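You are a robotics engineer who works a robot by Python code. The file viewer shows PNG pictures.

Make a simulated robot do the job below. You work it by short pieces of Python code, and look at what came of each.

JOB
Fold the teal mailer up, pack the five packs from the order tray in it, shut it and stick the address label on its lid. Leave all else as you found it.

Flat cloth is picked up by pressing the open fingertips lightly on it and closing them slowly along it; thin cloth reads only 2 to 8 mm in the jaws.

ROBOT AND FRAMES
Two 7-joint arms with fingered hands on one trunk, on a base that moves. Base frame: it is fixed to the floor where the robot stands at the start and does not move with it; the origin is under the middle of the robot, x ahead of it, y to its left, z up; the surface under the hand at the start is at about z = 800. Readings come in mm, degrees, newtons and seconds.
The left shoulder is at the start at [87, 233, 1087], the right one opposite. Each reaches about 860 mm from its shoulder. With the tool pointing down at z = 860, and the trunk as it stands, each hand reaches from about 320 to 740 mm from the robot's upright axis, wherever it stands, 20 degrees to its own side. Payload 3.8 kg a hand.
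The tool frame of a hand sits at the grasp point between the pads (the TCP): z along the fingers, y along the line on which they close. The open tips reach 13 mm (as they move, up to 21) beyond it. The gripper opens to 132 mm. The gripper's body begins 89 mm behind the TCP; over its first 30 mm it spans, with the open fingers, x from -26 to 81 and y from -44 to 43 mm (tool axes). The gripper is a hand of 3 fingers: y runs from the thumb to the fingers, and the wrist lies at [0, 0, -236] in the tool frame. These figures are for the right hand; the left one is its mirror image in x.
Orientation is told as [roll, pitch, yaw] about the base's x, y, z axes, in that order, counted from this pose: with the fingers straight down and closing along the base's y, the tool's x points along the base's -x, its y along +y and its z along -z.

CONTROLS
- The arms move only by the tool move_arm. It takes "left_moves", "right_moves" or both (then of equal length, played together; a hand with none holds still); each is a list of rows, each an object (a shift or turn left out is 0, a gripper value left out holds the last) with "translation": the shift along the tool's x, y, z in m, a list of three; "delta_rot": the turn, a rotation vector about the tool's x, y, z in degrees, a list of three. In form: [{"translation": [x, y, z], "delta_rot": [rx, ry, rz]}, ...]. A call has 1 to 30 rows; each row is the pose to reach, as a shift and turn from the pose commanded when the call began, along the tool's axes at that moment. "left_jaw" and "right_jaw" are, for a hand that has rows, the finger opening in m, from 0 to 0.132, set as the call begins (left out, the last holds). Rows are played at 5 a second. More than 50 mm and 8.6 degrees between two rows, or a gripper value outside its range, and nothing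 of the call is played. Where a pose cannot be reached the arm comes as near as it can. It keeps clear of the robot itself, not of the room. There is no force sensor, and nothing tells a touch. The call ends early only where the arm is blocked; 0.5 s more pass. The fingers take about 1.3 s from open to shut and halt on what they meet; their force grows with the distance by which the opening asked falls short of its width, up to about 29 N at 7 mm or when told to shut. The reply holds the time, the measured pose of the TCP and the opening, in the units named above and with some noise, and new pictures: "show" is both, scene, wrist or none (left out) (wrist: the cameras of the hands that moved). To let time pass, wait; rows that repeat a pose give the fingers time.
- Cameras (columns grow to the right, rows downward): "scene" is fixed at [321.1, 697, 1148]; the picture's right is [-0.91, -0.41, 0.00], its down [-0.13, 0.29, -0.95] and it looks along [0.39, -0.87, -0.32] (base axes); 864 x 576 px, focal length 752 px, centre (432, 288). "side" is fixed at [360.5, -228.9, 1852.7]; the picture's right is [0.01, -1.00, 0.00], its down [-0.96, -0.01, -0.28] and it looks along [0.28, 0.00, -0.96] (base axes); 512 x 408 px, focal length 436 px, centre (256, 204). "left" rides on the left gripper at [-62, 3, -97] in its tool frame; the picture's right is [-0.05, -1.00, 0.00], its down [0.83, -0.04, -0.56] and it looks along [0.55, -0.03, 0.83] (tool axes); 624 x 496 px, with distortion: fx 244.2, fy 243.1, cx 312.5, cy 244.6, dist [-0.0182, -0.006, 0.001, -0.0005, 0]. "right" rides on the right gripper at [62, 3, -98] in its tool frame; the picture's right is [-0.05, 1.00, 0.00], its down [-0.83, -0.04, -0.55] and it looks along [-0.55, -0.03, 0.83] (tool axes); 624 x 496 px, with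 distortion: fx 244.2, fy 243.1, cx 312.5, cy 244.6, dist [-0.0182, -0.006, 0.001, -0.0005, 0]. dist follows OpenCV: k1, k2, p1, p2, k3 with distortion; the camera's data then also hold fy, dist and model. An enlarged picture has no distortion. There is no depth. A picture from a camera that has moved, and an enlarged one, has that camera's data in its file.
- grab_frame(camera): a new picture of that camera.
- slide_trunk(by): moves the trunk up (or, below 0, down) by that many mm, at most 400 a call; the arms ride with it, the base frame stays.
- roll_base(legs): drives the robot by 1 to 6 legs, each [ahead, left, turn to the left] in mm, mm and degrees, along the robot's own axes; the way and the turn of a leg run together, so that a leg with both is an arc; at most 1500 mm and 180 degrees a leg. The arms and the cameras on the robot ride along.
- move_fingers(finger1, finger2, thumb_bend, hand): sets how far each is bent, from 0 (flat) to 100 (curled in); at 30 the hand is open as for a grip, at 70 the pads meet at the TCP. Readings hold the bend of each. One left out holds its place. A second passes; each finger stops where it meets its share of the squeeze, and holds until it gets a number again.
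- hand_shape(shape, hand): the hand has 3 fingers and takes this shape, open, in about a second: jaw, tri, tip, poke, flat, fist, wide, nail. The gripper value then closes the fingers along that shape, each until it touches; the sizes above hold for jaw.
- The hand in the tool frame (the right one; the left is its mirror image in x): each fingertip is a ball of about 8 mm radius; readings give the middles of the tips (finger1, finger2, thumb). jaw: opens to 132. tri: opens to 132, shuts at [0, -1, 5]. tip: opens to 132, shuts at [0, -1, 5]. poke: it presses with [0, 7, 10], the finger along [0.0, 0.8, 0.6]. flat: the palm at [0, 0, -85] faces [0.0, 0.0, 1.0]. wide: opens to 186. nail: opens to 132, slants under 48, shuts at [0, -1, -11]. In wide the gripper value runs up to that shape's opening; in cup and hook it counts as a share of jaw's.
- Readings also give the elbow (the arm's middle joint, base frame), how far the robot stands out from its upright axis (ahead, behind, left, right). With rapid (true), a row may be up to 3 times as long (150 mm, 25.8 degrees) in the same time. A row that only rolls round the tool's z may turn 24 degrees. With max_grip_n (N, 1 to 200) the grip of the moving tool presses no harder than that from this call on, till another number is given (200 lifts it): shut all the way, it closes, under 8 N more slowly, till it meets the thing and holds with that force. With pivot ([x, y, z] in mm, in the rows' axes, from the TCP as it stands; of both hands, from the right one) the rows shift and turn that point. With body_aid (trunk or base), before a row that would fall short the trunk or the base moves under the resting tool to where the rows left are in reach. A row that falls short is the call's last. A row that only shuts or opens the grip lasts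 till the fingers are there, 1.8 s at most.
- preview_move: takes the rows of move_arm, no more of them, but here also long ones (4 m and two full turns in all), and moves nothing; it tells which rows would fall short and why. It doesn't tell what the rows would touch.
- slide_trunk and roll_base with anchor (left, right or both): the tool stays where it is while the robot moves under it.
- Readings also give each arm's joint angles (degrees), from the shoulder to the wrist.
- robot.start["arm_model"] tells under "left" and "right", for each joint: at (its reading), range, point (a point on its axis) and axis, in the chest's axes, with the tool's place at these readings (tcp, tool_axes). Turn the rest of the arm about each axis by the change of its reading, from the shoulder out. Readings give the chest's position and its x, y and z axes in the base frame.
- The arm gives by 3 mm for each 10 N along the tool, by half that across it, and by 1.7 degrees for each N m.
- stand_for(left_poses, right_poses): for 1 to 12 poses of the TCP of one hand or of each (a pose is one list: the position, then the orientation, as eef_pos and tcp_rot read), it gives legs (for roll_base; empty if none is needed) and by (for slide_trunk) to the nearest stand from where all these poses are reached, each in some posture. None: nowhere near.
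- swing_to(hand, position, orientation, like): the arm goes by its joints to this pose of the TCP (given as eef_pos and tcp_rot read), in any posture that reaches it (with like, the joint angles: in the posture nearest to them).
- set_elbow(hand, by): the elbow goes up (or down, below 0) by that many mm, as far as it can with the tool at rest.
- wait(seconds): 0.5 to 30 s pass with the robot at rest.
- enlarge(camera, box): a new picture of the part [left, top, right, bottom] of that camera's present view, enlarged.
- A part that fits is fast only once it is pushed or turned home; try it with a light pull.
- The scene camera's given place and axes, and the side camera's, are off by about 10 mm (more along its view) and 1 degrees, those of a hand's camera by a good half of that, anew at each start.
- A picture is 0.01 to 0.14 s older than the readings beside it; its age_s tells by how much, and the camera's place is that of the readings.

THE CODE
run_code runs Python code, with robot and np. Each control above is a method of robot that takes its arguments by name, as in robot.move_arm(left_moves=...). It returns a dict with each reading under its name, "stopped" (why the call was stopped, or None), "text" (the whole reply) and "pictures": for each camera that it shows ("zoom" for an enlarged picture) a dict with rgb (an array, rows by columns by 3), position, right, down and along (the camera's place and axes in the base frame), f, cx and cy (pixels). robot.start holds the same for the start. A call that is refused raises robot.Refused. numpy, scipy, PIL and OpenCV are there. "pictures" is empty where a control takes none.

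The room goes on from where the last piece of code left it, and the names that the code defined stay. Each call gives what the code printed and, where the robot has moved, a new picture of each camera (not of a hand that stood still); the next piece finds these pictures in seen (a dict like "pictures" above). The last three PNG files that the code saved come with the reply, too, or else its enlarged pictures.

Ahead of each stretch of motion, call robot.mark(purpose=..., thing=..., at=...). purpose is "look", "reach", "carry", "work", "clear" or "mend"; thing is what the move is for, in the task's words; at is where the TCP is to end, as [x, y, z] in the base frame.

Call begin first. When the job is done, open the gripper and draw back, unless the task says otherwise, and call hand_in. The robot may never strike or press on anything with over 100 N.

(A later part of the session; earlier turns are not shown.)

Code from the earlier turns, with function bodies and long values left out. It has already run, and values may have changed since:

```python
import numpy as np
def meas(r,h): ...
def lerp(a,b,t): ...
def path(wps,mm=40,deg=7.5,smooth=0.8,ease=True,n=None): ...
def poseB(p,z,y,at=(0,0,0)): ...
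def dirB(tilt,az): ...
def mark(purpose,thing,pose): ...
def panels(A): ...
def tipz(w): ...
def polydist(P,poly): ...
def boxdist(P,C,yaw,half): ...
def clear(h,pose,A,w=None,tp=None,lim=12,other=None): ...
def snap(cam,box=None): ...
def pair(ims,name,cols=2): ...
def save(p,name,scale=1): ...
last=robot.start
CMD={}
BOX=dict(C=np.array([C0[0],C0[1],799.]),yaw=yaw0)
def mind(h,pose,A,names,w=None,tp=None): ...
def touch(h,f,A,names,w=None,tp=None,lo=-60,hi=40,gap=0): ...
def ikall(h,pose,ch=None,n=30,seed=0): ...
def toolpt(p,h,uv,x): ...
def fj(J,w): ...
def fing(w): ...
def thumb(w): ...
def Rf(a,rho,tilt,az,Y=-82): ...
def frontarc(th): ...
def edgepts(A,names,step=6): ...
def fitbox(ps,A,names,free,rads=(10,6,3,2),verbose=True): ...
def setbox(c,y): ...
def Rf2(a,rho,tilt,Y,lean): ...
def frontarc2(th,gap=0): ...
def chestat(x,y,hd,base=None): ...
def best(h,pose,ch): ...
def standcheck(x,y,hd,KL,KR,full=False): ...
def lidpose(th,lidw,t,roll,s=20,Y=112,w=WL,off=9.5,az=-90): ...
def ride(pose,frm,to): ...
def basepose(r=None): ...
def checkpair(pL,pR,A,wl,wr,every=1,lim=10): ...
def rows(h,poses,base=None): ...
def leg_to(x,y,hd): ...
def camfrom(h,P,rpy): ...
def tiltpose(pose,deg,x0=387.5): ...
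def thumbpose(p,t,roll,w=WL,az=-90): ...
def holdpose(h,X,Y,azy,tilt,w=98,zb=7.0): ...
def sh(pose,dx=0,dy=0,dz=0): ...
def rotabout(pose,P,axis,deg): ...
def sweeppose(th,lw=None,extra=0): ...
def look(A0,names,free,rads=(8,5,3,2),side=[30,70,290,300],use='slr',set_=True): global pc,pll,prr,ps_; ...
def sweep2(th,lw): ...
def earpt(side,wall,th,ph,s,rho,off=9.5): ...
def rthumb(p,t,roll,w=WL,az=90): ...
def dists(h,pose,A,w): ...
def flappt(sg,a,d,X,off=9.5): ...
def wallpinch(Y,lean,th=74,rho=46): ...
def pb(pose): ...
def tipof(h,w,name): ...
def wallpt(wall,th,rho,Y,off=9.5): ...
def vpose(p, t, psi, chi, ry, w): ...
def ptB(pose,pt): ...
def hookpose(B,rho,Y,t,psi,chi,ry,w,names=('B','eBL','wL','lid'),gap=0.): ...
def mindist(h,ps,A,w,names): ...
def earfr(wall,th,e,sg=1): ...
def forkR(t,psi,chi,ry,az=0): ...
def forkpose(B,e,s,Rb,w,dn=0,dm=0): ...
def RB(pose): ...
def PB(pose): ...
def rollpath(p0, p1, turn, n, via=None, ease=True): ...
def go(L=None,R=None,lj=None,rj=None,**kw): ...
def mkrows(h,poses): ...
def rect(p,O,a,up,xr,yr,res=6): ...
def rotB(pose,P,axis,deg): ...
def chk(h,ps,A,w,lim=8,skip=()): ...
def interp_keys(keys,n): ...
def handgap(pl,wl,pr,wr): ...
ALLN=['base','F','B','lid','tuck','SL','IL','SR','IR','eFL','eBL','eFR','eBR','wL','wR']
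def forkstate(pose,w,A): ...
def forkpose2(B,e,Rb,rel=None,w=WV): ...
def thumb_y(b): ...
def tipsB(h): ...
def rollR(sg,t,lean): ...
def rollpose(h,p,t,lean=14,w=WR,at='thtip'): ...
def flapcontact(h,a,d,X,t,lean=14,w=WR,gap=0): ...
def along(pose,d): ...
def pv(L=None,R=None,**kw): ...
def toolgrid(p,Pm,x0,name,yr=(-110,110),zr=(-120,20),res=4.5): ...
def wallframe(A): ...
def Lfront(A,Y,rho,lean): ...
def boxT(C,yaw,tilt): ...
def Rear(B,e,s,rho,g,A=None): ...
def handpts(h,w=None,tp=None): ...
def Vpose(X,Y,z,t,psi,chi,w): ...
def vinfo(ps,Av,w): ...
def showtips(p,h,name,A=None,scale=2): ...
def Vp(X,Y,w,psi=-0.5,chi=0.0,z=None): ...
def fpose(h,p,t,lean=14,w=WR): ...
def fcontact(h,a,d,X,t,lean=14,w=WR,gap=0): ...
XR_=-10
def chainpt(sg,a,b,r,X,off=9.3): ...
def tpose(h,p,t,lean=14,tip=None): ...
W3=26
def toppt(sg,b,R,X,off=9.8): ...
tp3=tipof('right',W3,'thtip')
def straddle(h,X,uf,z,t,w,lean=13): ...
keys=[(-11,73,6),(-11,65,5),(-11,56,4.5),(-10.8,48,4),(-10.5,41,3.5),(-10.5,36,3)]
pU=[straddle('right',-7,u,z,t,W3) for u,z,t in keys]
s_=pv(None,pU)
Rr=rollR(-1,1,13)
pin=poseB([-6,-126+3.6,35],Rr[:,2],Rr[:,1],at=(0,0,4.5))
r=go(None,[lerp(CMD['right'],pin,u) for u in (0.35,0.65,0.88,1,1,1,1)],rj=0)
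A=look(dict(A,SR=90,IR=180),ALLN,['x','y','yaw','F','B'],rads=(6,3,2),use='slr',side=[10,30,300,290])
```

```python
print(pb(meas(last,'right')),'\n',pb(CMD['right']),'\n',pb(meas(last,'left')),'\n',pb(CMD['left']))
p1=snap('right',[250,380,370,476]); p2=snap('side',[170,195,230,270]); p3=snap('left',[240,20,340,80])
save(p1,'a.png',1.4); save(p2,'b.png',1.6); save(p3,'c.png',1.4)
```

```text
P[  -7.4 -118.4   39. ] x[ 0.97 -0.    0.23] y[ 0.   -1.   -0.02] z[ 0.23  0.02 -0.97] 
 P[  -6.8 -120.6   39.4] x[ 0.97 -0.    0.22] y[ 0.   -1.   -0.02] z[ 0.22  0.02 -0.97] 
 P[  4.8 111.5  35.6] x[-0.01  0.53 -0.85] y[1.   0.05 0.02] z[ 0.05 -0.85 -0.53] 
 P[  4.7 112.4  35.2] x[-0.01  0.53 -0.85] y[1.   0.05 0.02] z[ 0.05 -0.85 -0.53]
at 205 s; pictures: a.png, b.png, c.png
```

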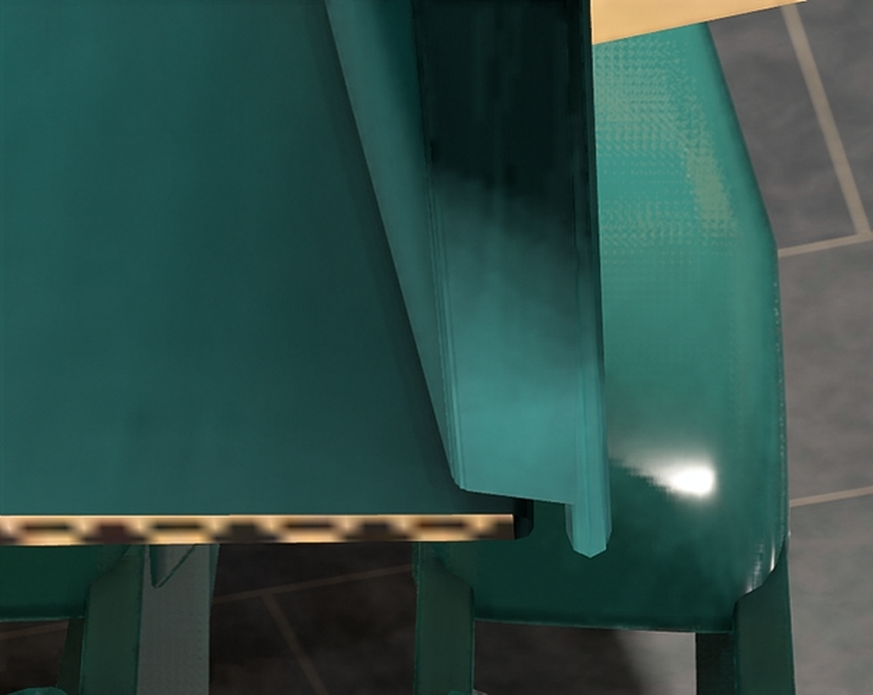

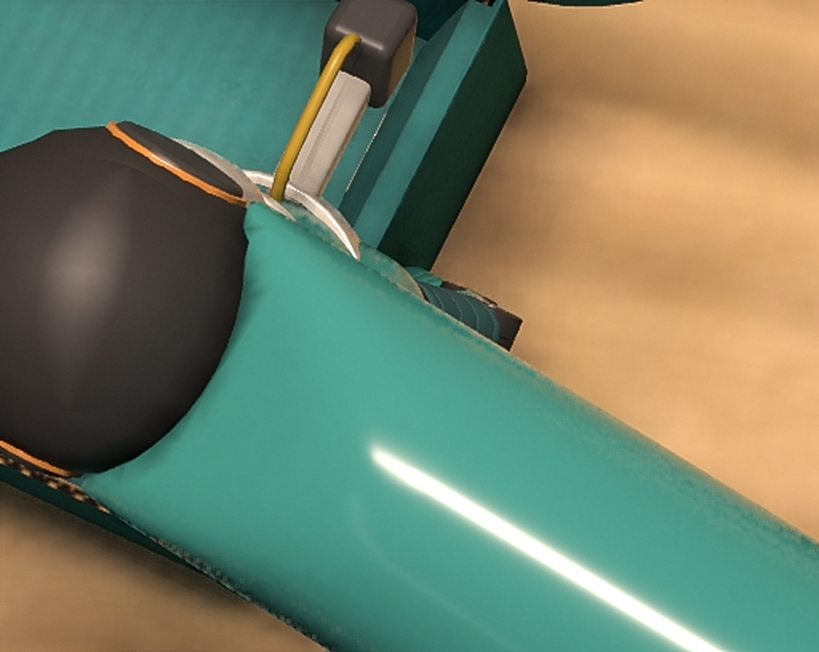

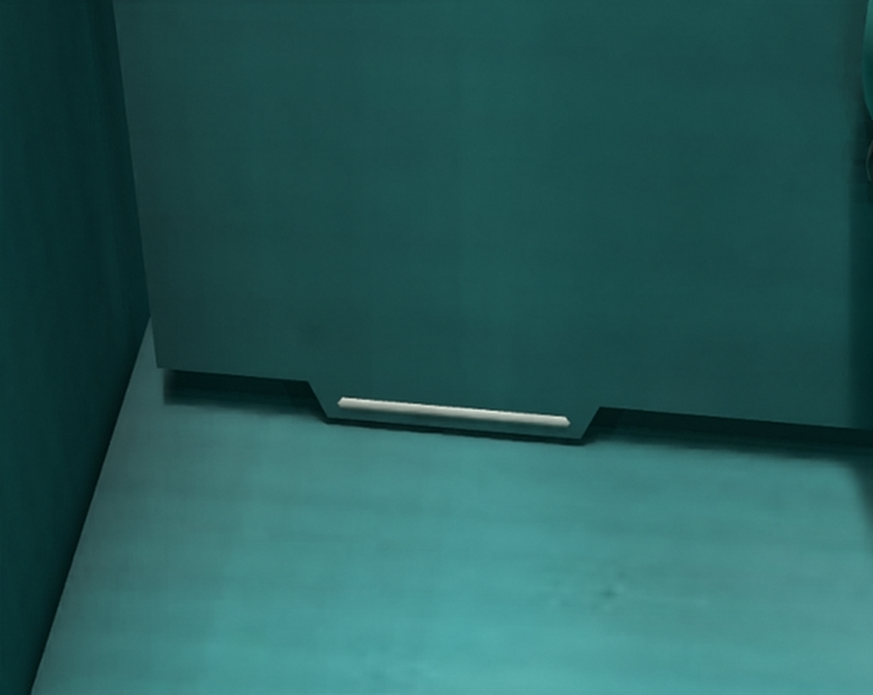

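```python
c0=CMD['right']; piv=np.array([-6,-127.5,34])
pU=[sh(rotB(c0,piv,[1,0,0],15*u),0,1.2-2.5*u,0) for u in (0.2,0.4,0.6,0.8,1,1,1)]
print(pb(pU[-1]),pv(None,pU))
r=go(None,pU)
print(r['left_grip_width'],r['right_grip_width'],r['right_fingertips'],tipsB('left'),tipsB('right'),pb(meas(r,'right')))
save(snap('left',[230,0,450,110]),'c.png',1.5); save(snap('right',[250,380,370,476]),'b.png',1.2)
```

```text
P[  -6.8 -123.6   41. ] x[ 0.97 -0.06  0.22] y[ 0.   -0.96 -0.28] z[ 0.22  0.27 -0.94] every row is in reach
173.4 14.6 [[12.0, 8.9, 4.3], [-12.3, 10.7, 4.1], [1.1, -12.2, 0.5]] [array([ 95.5, 115.9,  51.5]), array([ 93.6, 127.2,  29.8]), array([-92.6, 116.2,  40.6])] [array([   5.7, -131.7,   36.3]), array([ -18. , -131.9,   30.8]), array([  -5.7, -111.7,   43.1])] P[  -6.9 -123.5   40.1] x[ 0.97 -0.06  0.21] y[-0.01 -0.96 -0.27] z[ 0.22  0.26 -0.94]
at 206 s; pictures: scene, right, side, c.png, b.png
```

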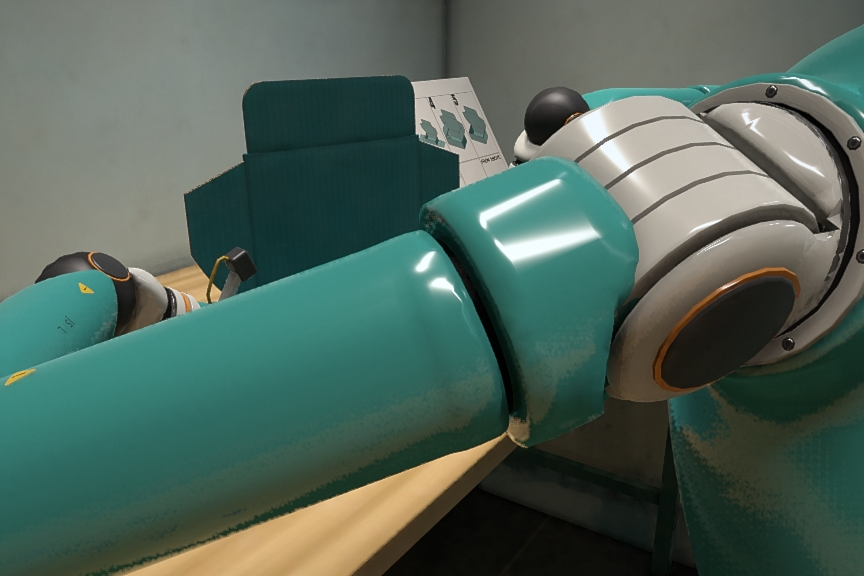

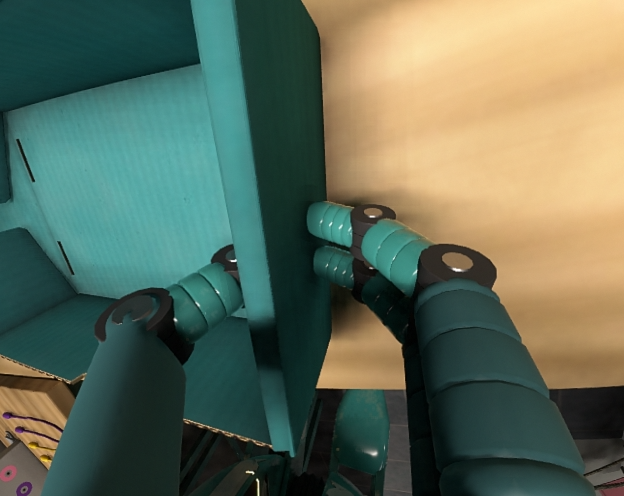

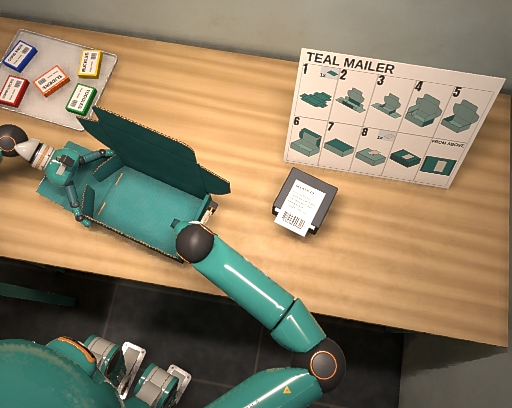

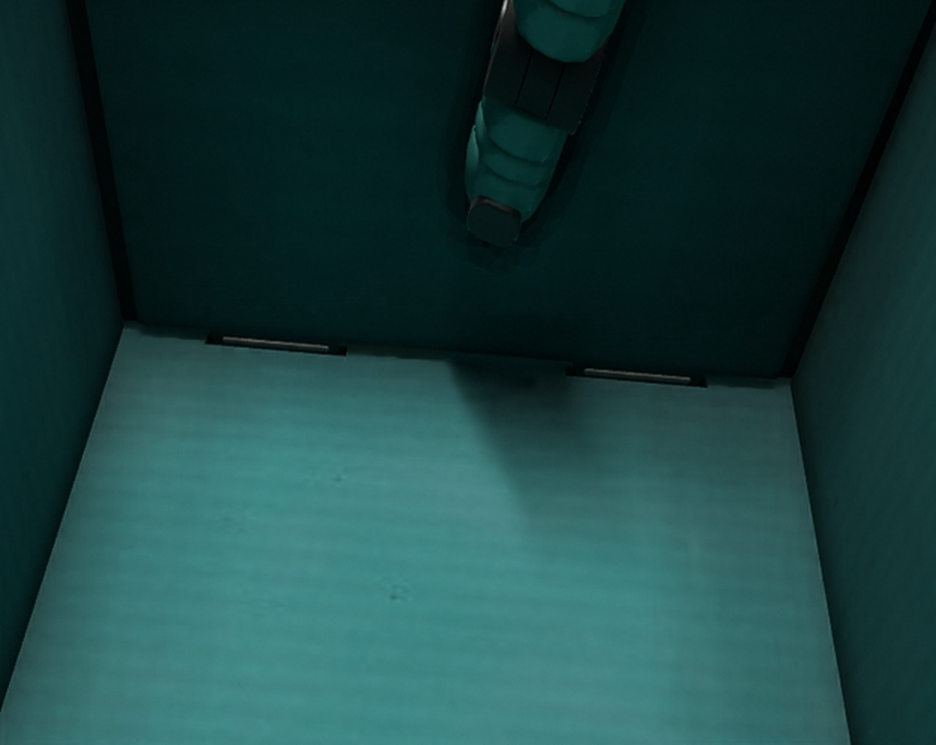

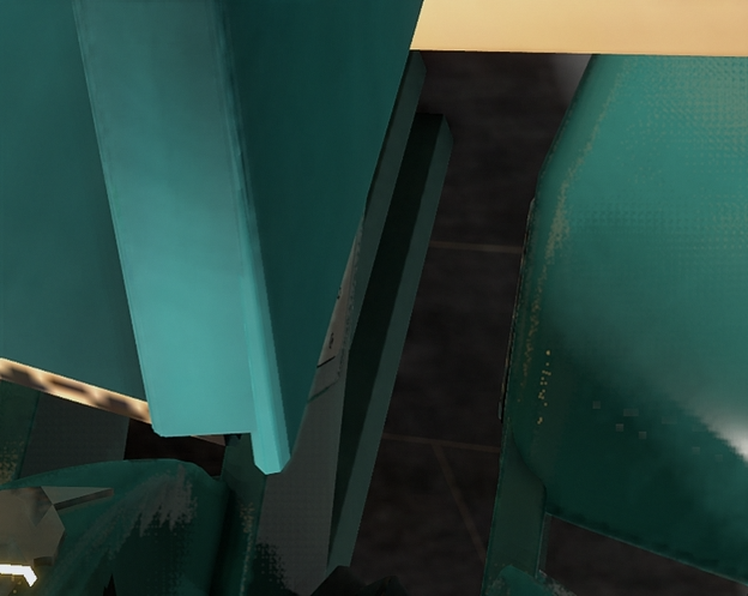

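```python
save(snap('left',[245,15,345,75]),'a.png',1.2)
c0=CMD['right']; piv=np.array([-6,-127.5,34])
pU=[rotB(c0,piv,[1,0,0],-19*u) for u in (0.25,0.5,0.75,1,1)]
r=go(None,pU)
print(r['left_grip_width'],r['right_grip_width'],r['right_fingertips'],tipsB('left'),tipsB('right'),pb(meas(r,'right')),pb(CMD['right']))
save(snap('left',[245,15,345,75]),'b.png',1.2); save(snap('right',[250,380,370,476]),'c.png',1.2)
```

```text
174.3 12.6 [[11.5, 10.2, 4.8], [-11.2, 9.4, 4.6], [0.3, -9.8, 0.0]] [array([ 97.2, 114.7,  50.5]), array([ 93.5, 127.6,  29.6]), array([-91.2, 116. ,  40.6])] [array([   5.3, -130.1,   36.7]), array([ -16.8, -129.5,   31.7]), array([  -6.6, -110. ,   37.7])] P[  -6.9 -119.8   38.2] x[0.97 0.01 0.23] y[-0.01 -1.    0.05] z[ 0.23 -0.05 -0.97] P[  -6.8 -121.5   39.3] x[0.97 0.01 0.22] y[ 0.   -1.    0.05] z[ 0.22 -0.05 -0.97]
at 208 s; pictures: scene, right, side, a.png, b.png, c.png
```

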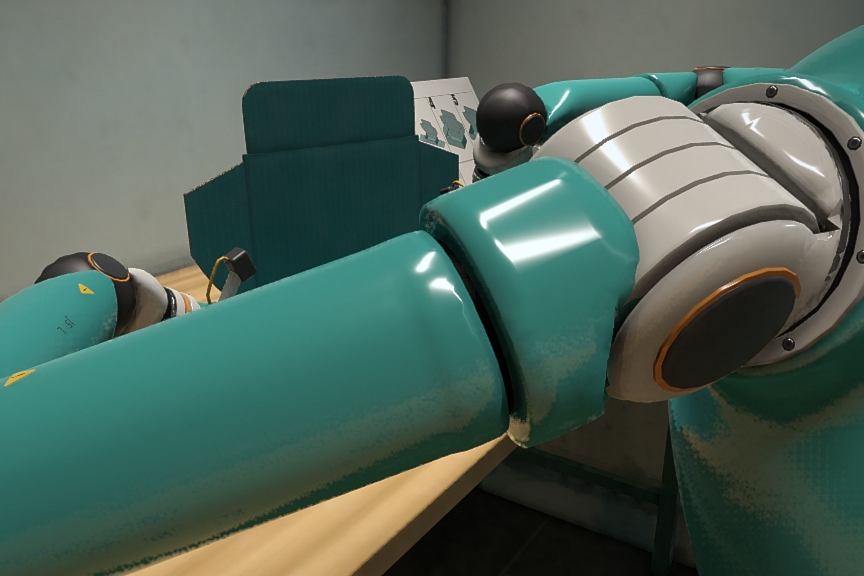

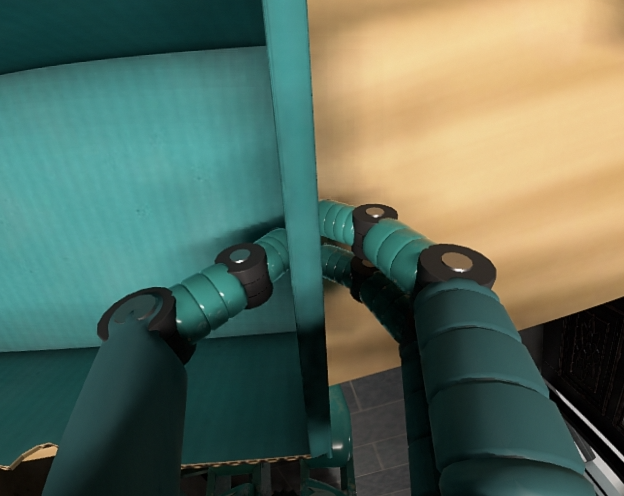

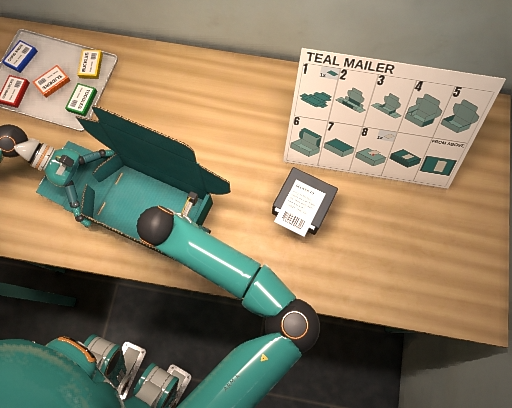

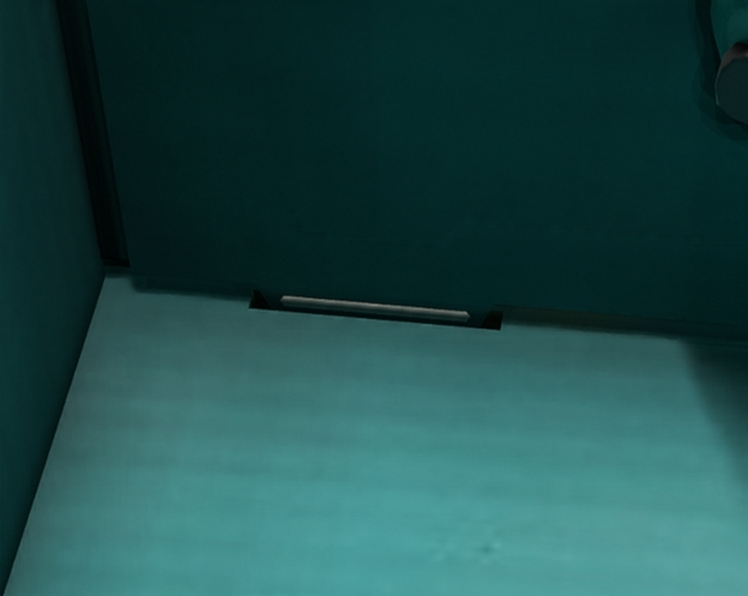

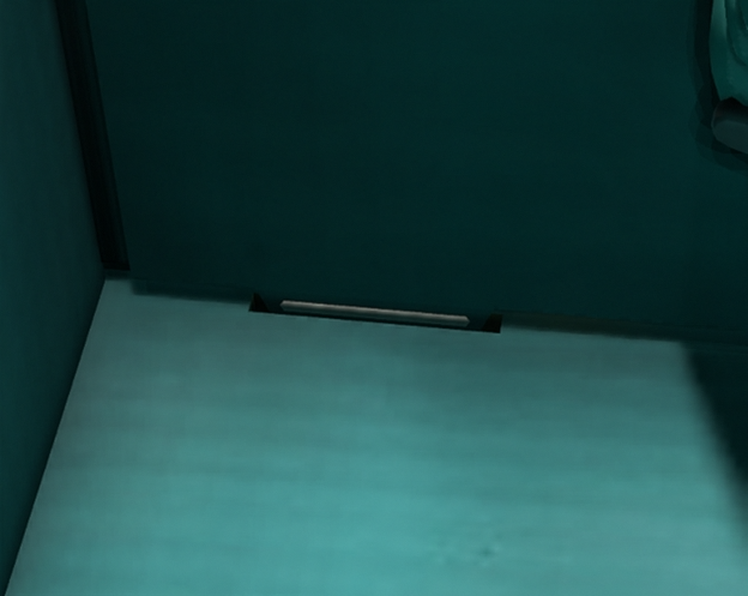

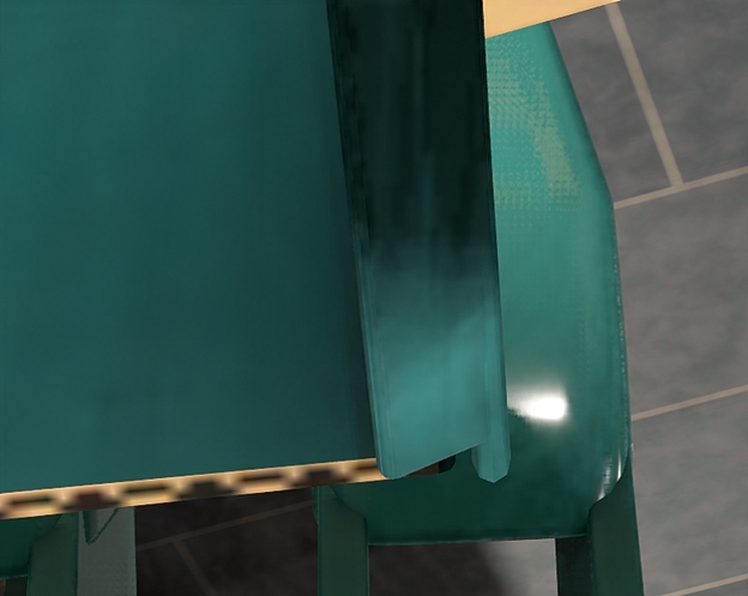

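```python
p=snap('side',[10,30,300,290]); save(p,'a.png',1)
p=snap('left',None); save(p,'b.png',1.5)
p=snap('right',None); save(p,'c.png',1.5)
print(A); print(BOX)
pb(CMD['left']); pb(CMD['right'])
```

```text
{'F': np.float64(88.23597285368741), 'B': np.float64(91.26513215171482), 'lid': np.float64(-2.6603999310304416), 'eBL': np.float64(63.19760355889202), 'eFL': np.float64(65.13734731929236), 'eBR': np.float64(90.74625487427305), 'eFR': np.float64(89.01256809421574), 'SR': 90, 'IR': 180, 'SL': np.float64(7.527708943372874), 'IL': 0}
{'C': array([654.14,  23.21, 799.  ]), 'yaw': -23.893844675932854}
at 208 s; pictures: a.png, b.png, c.png
```

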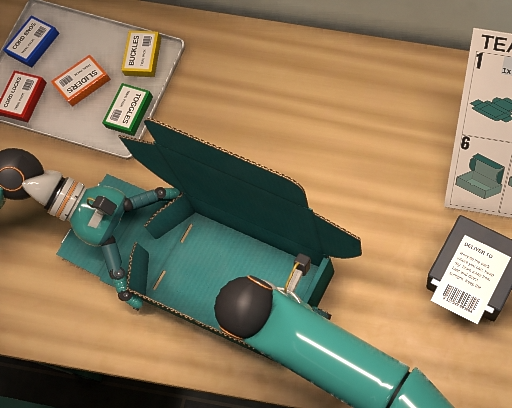

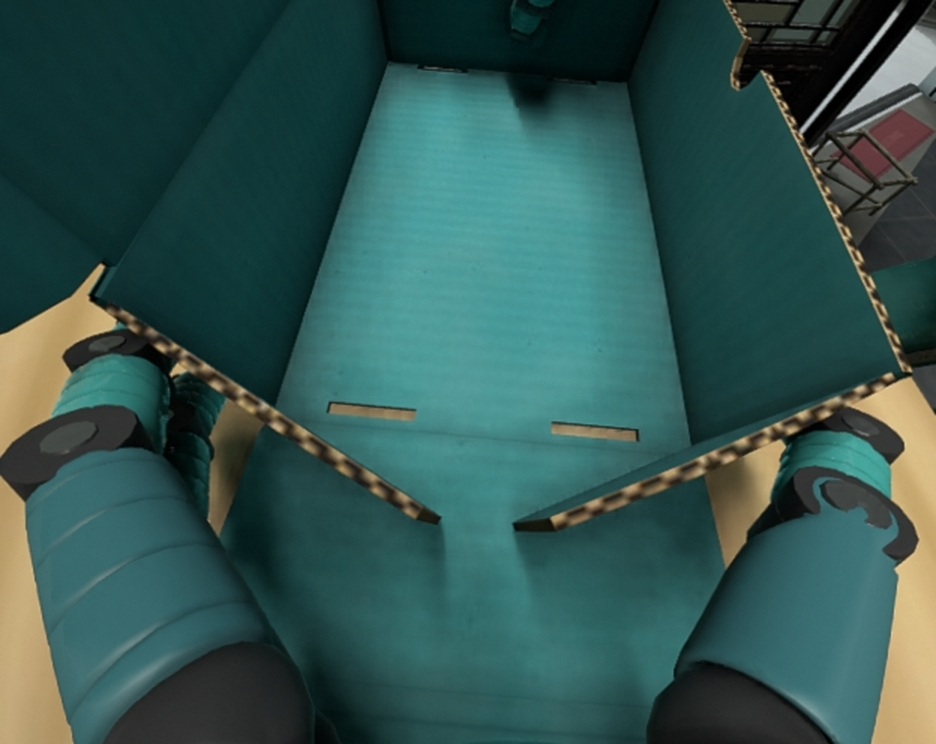

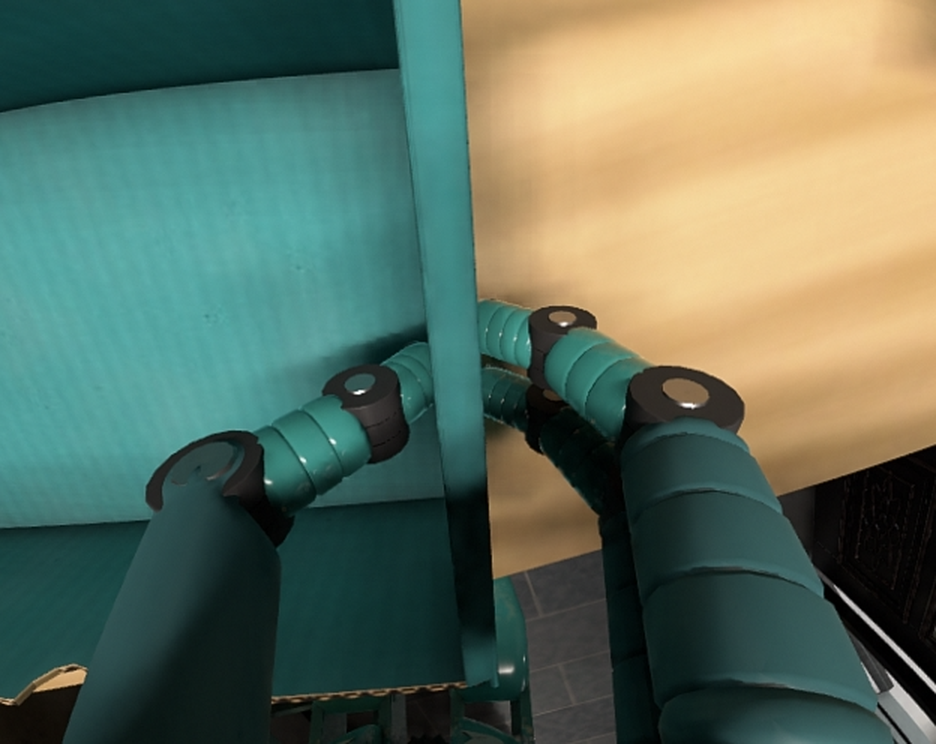

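```python
p=snap('left',[245,15,345,75]); save(p,'a.png',1.5)
p=snap('left',[345,20,445,80]); save(p,'b.png',1.5)
print(pb(CMD['left'])); print(pb(CMD['right']))
import inspect
print(last['text'][:2500])
```

```text
P[  4.7 112.4  35.2] x[-0.01  0.53 -0.85] y[1.   0.05 0.02] z[ 0.05 -0.85 -0.53]
P[  -6.8 -121.5   39.3] x[0.97 0.01 0.22] y[ 0.   -1.    0.05] z[ 0.22 -0.05 -0.97]
t: 207.9
left_eef_pos: [704.1, 123.4, 834.6]
left_tcp_rot: [1.7, -58.1, -112.3]
left_grip_width: 174.3
left_shape: wide
left_bend: [13.0, 16.0, 0.0]
left_fingertips: [[-12.5, 92.3, -5.4], [12.1, 89.0, -5.5], [-0.6, -95.9, -11.3]]
left_joint angles: [53.3, 71.2, -29.5, 101.9, -57.3, 56.3, -156.5]
left_elbow: [604.0, 560.8, 969.5]
right_eef_pos: [599.3, -83.5, 837.2]
right_tcp_rot: [3.2, 13.2, 156.5]
right_grip_width: 12.6
right_shape: jaw
right_bend: [69.0, 69.0, 66.0]
right_fingertips: [[11.5, 10.2, 4.8], [-11.2, 9.4, 4.6], [0.3, -9.8, 0.0]]
right_joint angles: [105.3, 50.1, -71.0, 112.2, -105.4, 91.8, -6.5]
right_elbow: [381.6, -294.4, 1067.3]
right joints allow a turn about the tool's z of: [190.0, -160.0]
trunk travel left (down, up): [-374.0, 107.0]
robot x, y, heading: [183.5, 189.9, -25.4]
stands out: [604.0, 280.0, 586.0, 412.0]
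chest position: [218.3, 175.8, 1074.5]
chest axes: [[0.8071, -0.3829, -0.4494], [0.4286, 0.9035, -0.0001], [0.4061, -0.1925, 0.8933]]
at 208 s; pictures: a.png, b.png
```

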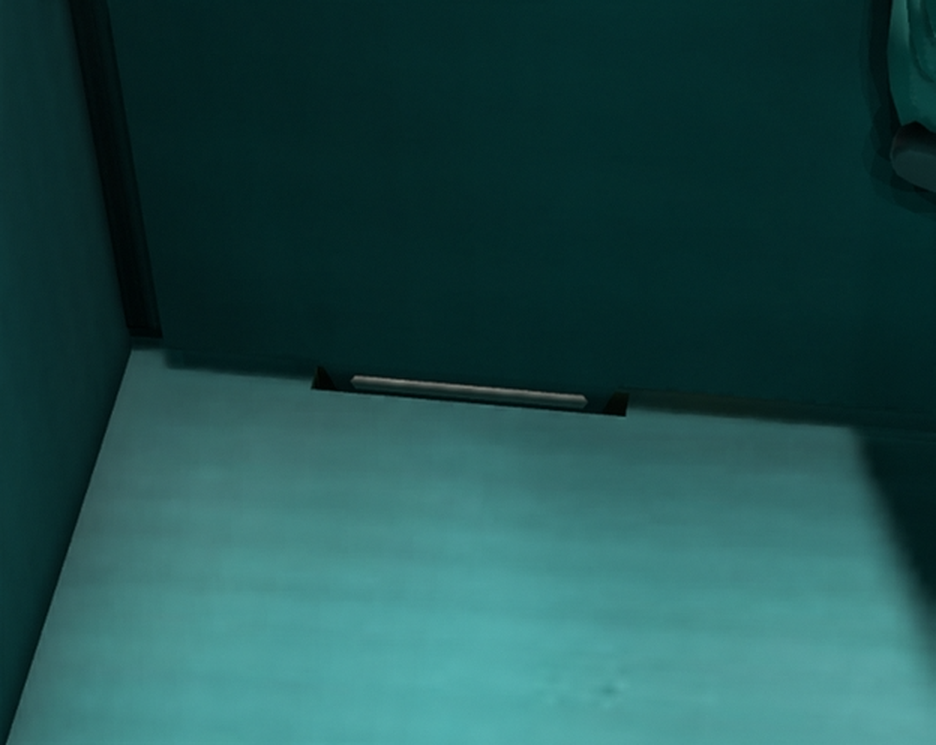

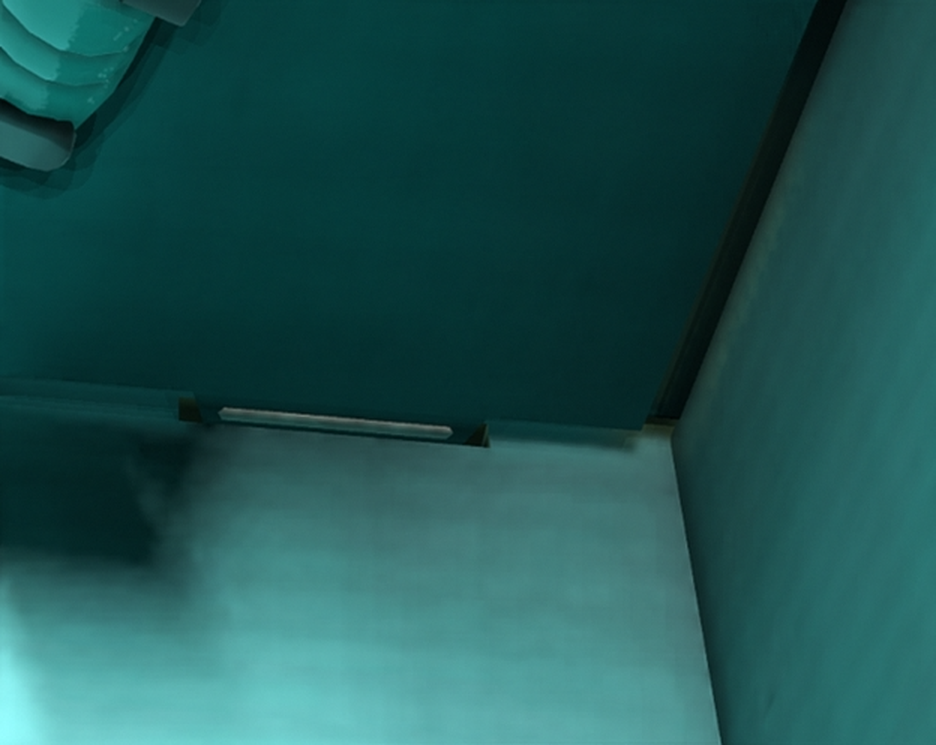

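```python
mark('clear','right side wall of the mailer',CMD['right'])
go(R=[CMD['right']]*2,rj=34)
print(last['right_grip_width'], last['right_fingertips'])
p=snap('left',[245,15,345,75]); save(p,'a.png',1.5)
p=snap('left',[230,0,450,110]); save(p,'b.png',1.5)
p=snap('right',None); save(p,'c.png',1.5)
```

```text
33.6 [[11.9, 24.8, 4.9], [-11.7, 25.2, 4.8], [0.0, -25.9, 3.7]]
at 209 s; pictures: scene, right, side, a.png, b.png, c.png
```

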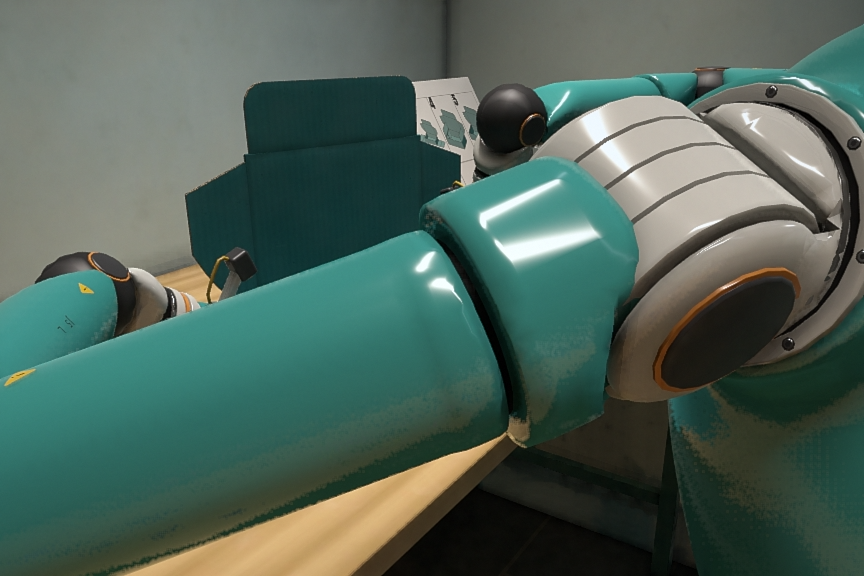

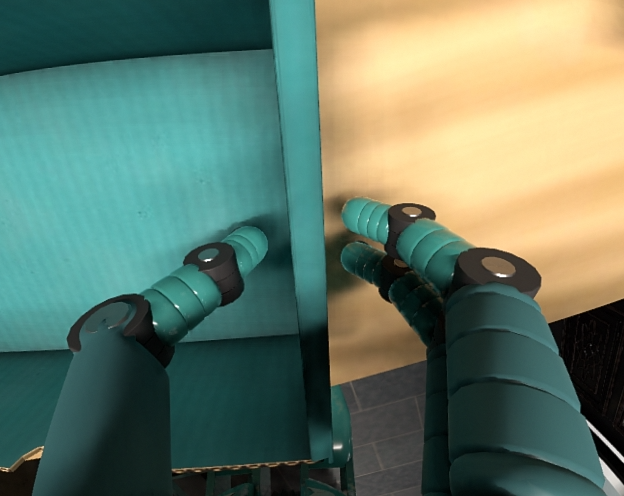

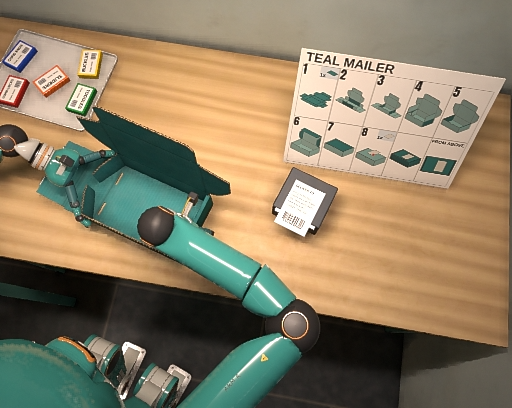

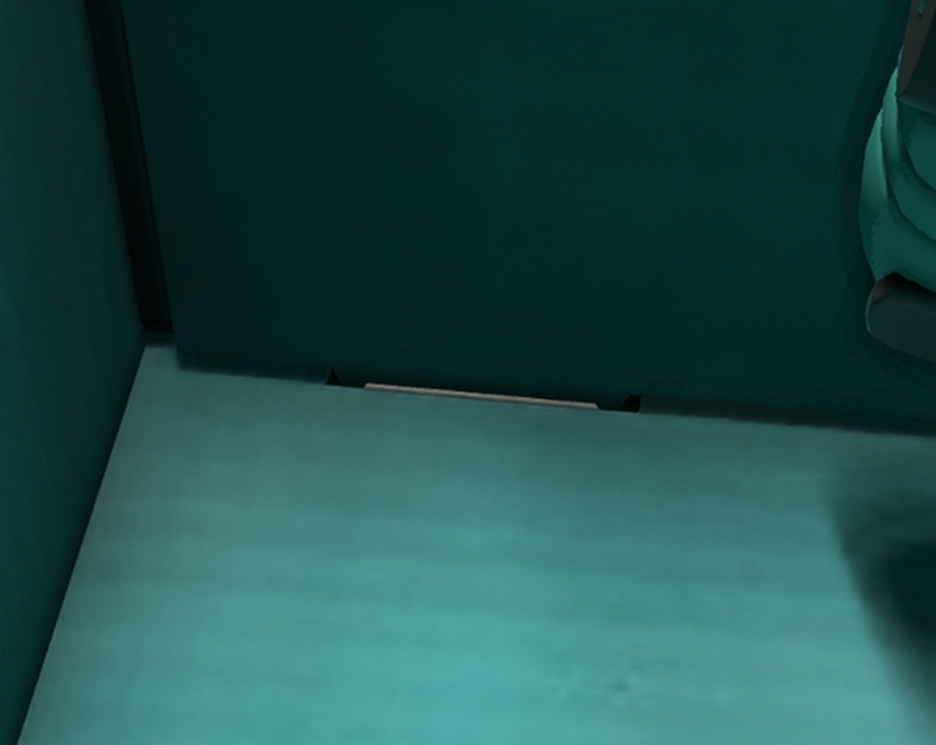

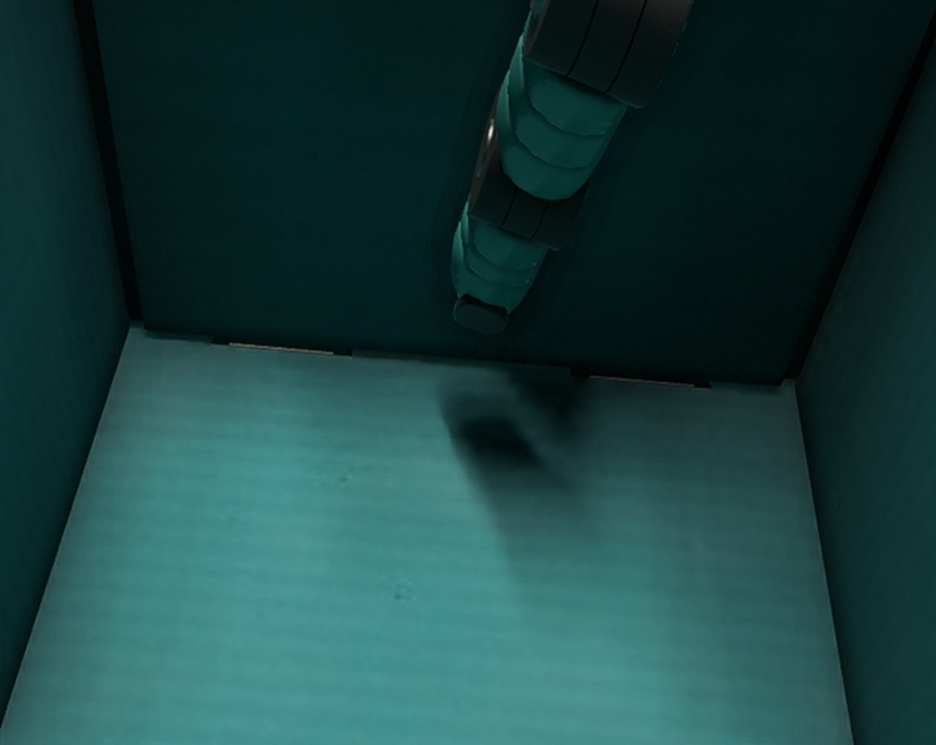

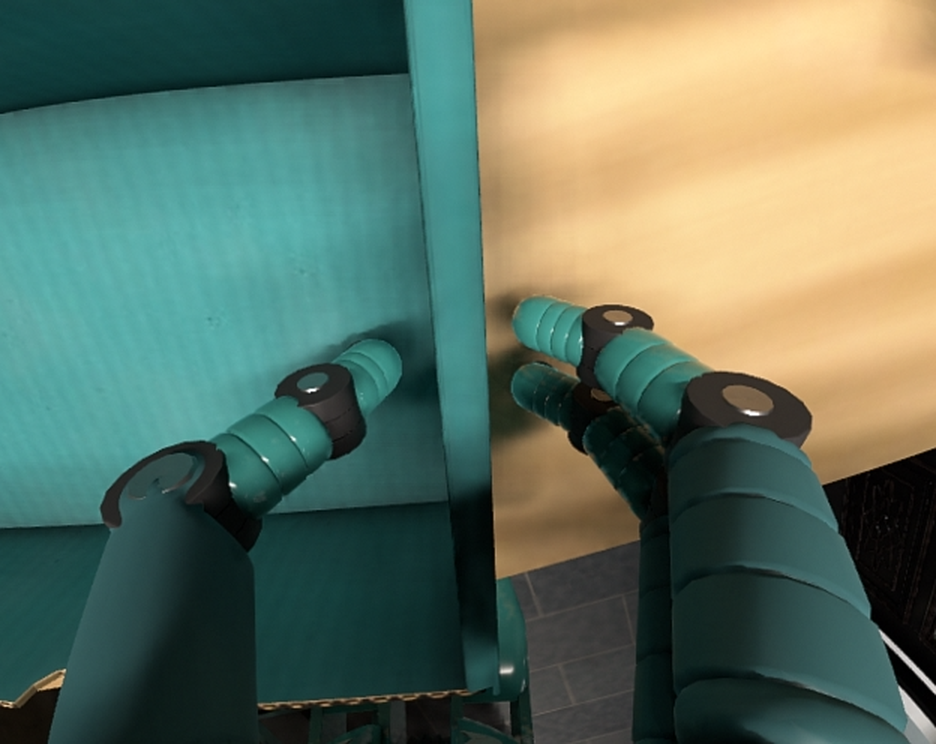

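```python
print([round(x,1) for x in tipsB('right')[2]] if not isinstance(tipsB('right'),dict) else tipsB('right'))
cur=CMD['right']
th0=ptB(cur,tipof('right',34,'thtip'))
print(th0)
w1=rollpose('right',np.array([-3,-98.,88]),10,13,34)
w2=rollpose('right',np.array([-1,-112.,97]),17,13,34)
w3=rollpose('right',np.array([0,-119.,91]),20,13,34)
w4=rollpose('right',np.array([0,-119.,83]),20,13,34)
ps=path([cur,w1,w2,w3],mm=20,deg=6)
print(len(ps)); 
for q in ps+[w4]: print(np.round(ptB(q,tipof('right',34,'thtip')),1), np.round(ptB(q,tipof('right',34,'f1tip')),1))
print(chk('right',ps+[w4],A,34,lim=6))
print(pv(R=ps+[w4]))
```

```text
[np.float64(-4.9), np.float64(-94.9), np.float64(33.3)]
[ -5.98 -95.59  34.42]
6
[ -5.5 -95.9  43.5] [   6.5 -146.3   45.7]
[ -4.5 -96.9  61.3] [   7.5 -147.3   59.6]
[ -3.4 -99.3  77.3] [   8.6 -149.4   71.6]
[  -2.1 -105.    87.9] [   9.8 -154.5   78.3]
[  -0.7 -113.9   91.3] [  11.2 -162.4   77.5]
[  -0. -119.   91.] [  12.  -166.9   75.2]
[  -0. -119.   83.] [  12.  -166.9   67.2]
{'IR': (-3.3, 6), 'SR': (-0.1, 6)}
every row is in reach
at 209 s; pictures: scene, side
```

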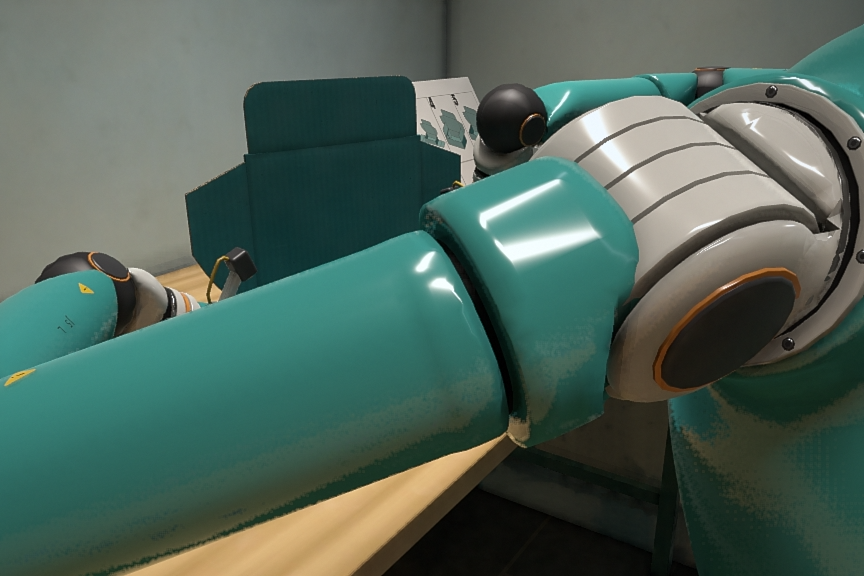

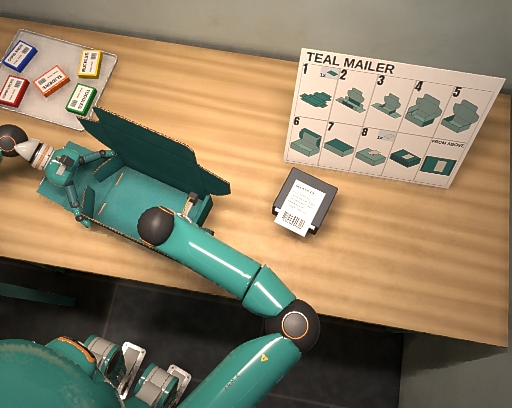

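```python
w1=rollpose('right',np.array([-3,-98.,90]),10,13,34)
w2=rollpose('right',np.array([-1,-112.,99]),17,13,34)
w3=rollpose('right',np.array([0,-120.,92]),20,13,34)
w4=rollpose('right',np.array([0,-120.,86]),20,13,34)
w5=rollpose('right',np.array([0,-120.,82.5]),20,13,34)
ps=path([cur,w1,w2,w3],mm=20,deg=6)+[w4,w5]
mark('work','right side wall of the mailer (press its tabs home)',w5)
go(R=ps)
print(tipsB('right'), last['right_fingertips'], pb(meas(last,'right')), pb(CMD['right']))
p=snap('left',[245,15,345,75]); save(p,'a.png',1.5)
p=snap('left',[230,0,450,110]); save(p,'b.png',1.5)
p=snap('right',None); save(p,'c.png',1.5)
```

```text
[array([  11.8, -167. ,   71.3]), array([ -11.2, -165.5,   66.2]), array([  -0.1, -118.9,   87.6])] [[11.9, 24.8, 4.9], [-11.7, 25.2, 4.8], [0.0, -25.9, 3.7]] P[  -0.9 -144.5   81.9] x[ 0.97 -0.08  0.21] y[-0.   -0.94 -0.35] z[ 0.23  0.34 -0.91] P[  -0.8 -145.8   76.9] x[ 0.97 -0.08  0.21] y[ 0.   -0.94 -0.34] z[ 0.22  0.33 -0.92]
at 211 s; pictures: scene, right, side, a.png, b.png, c.png
```

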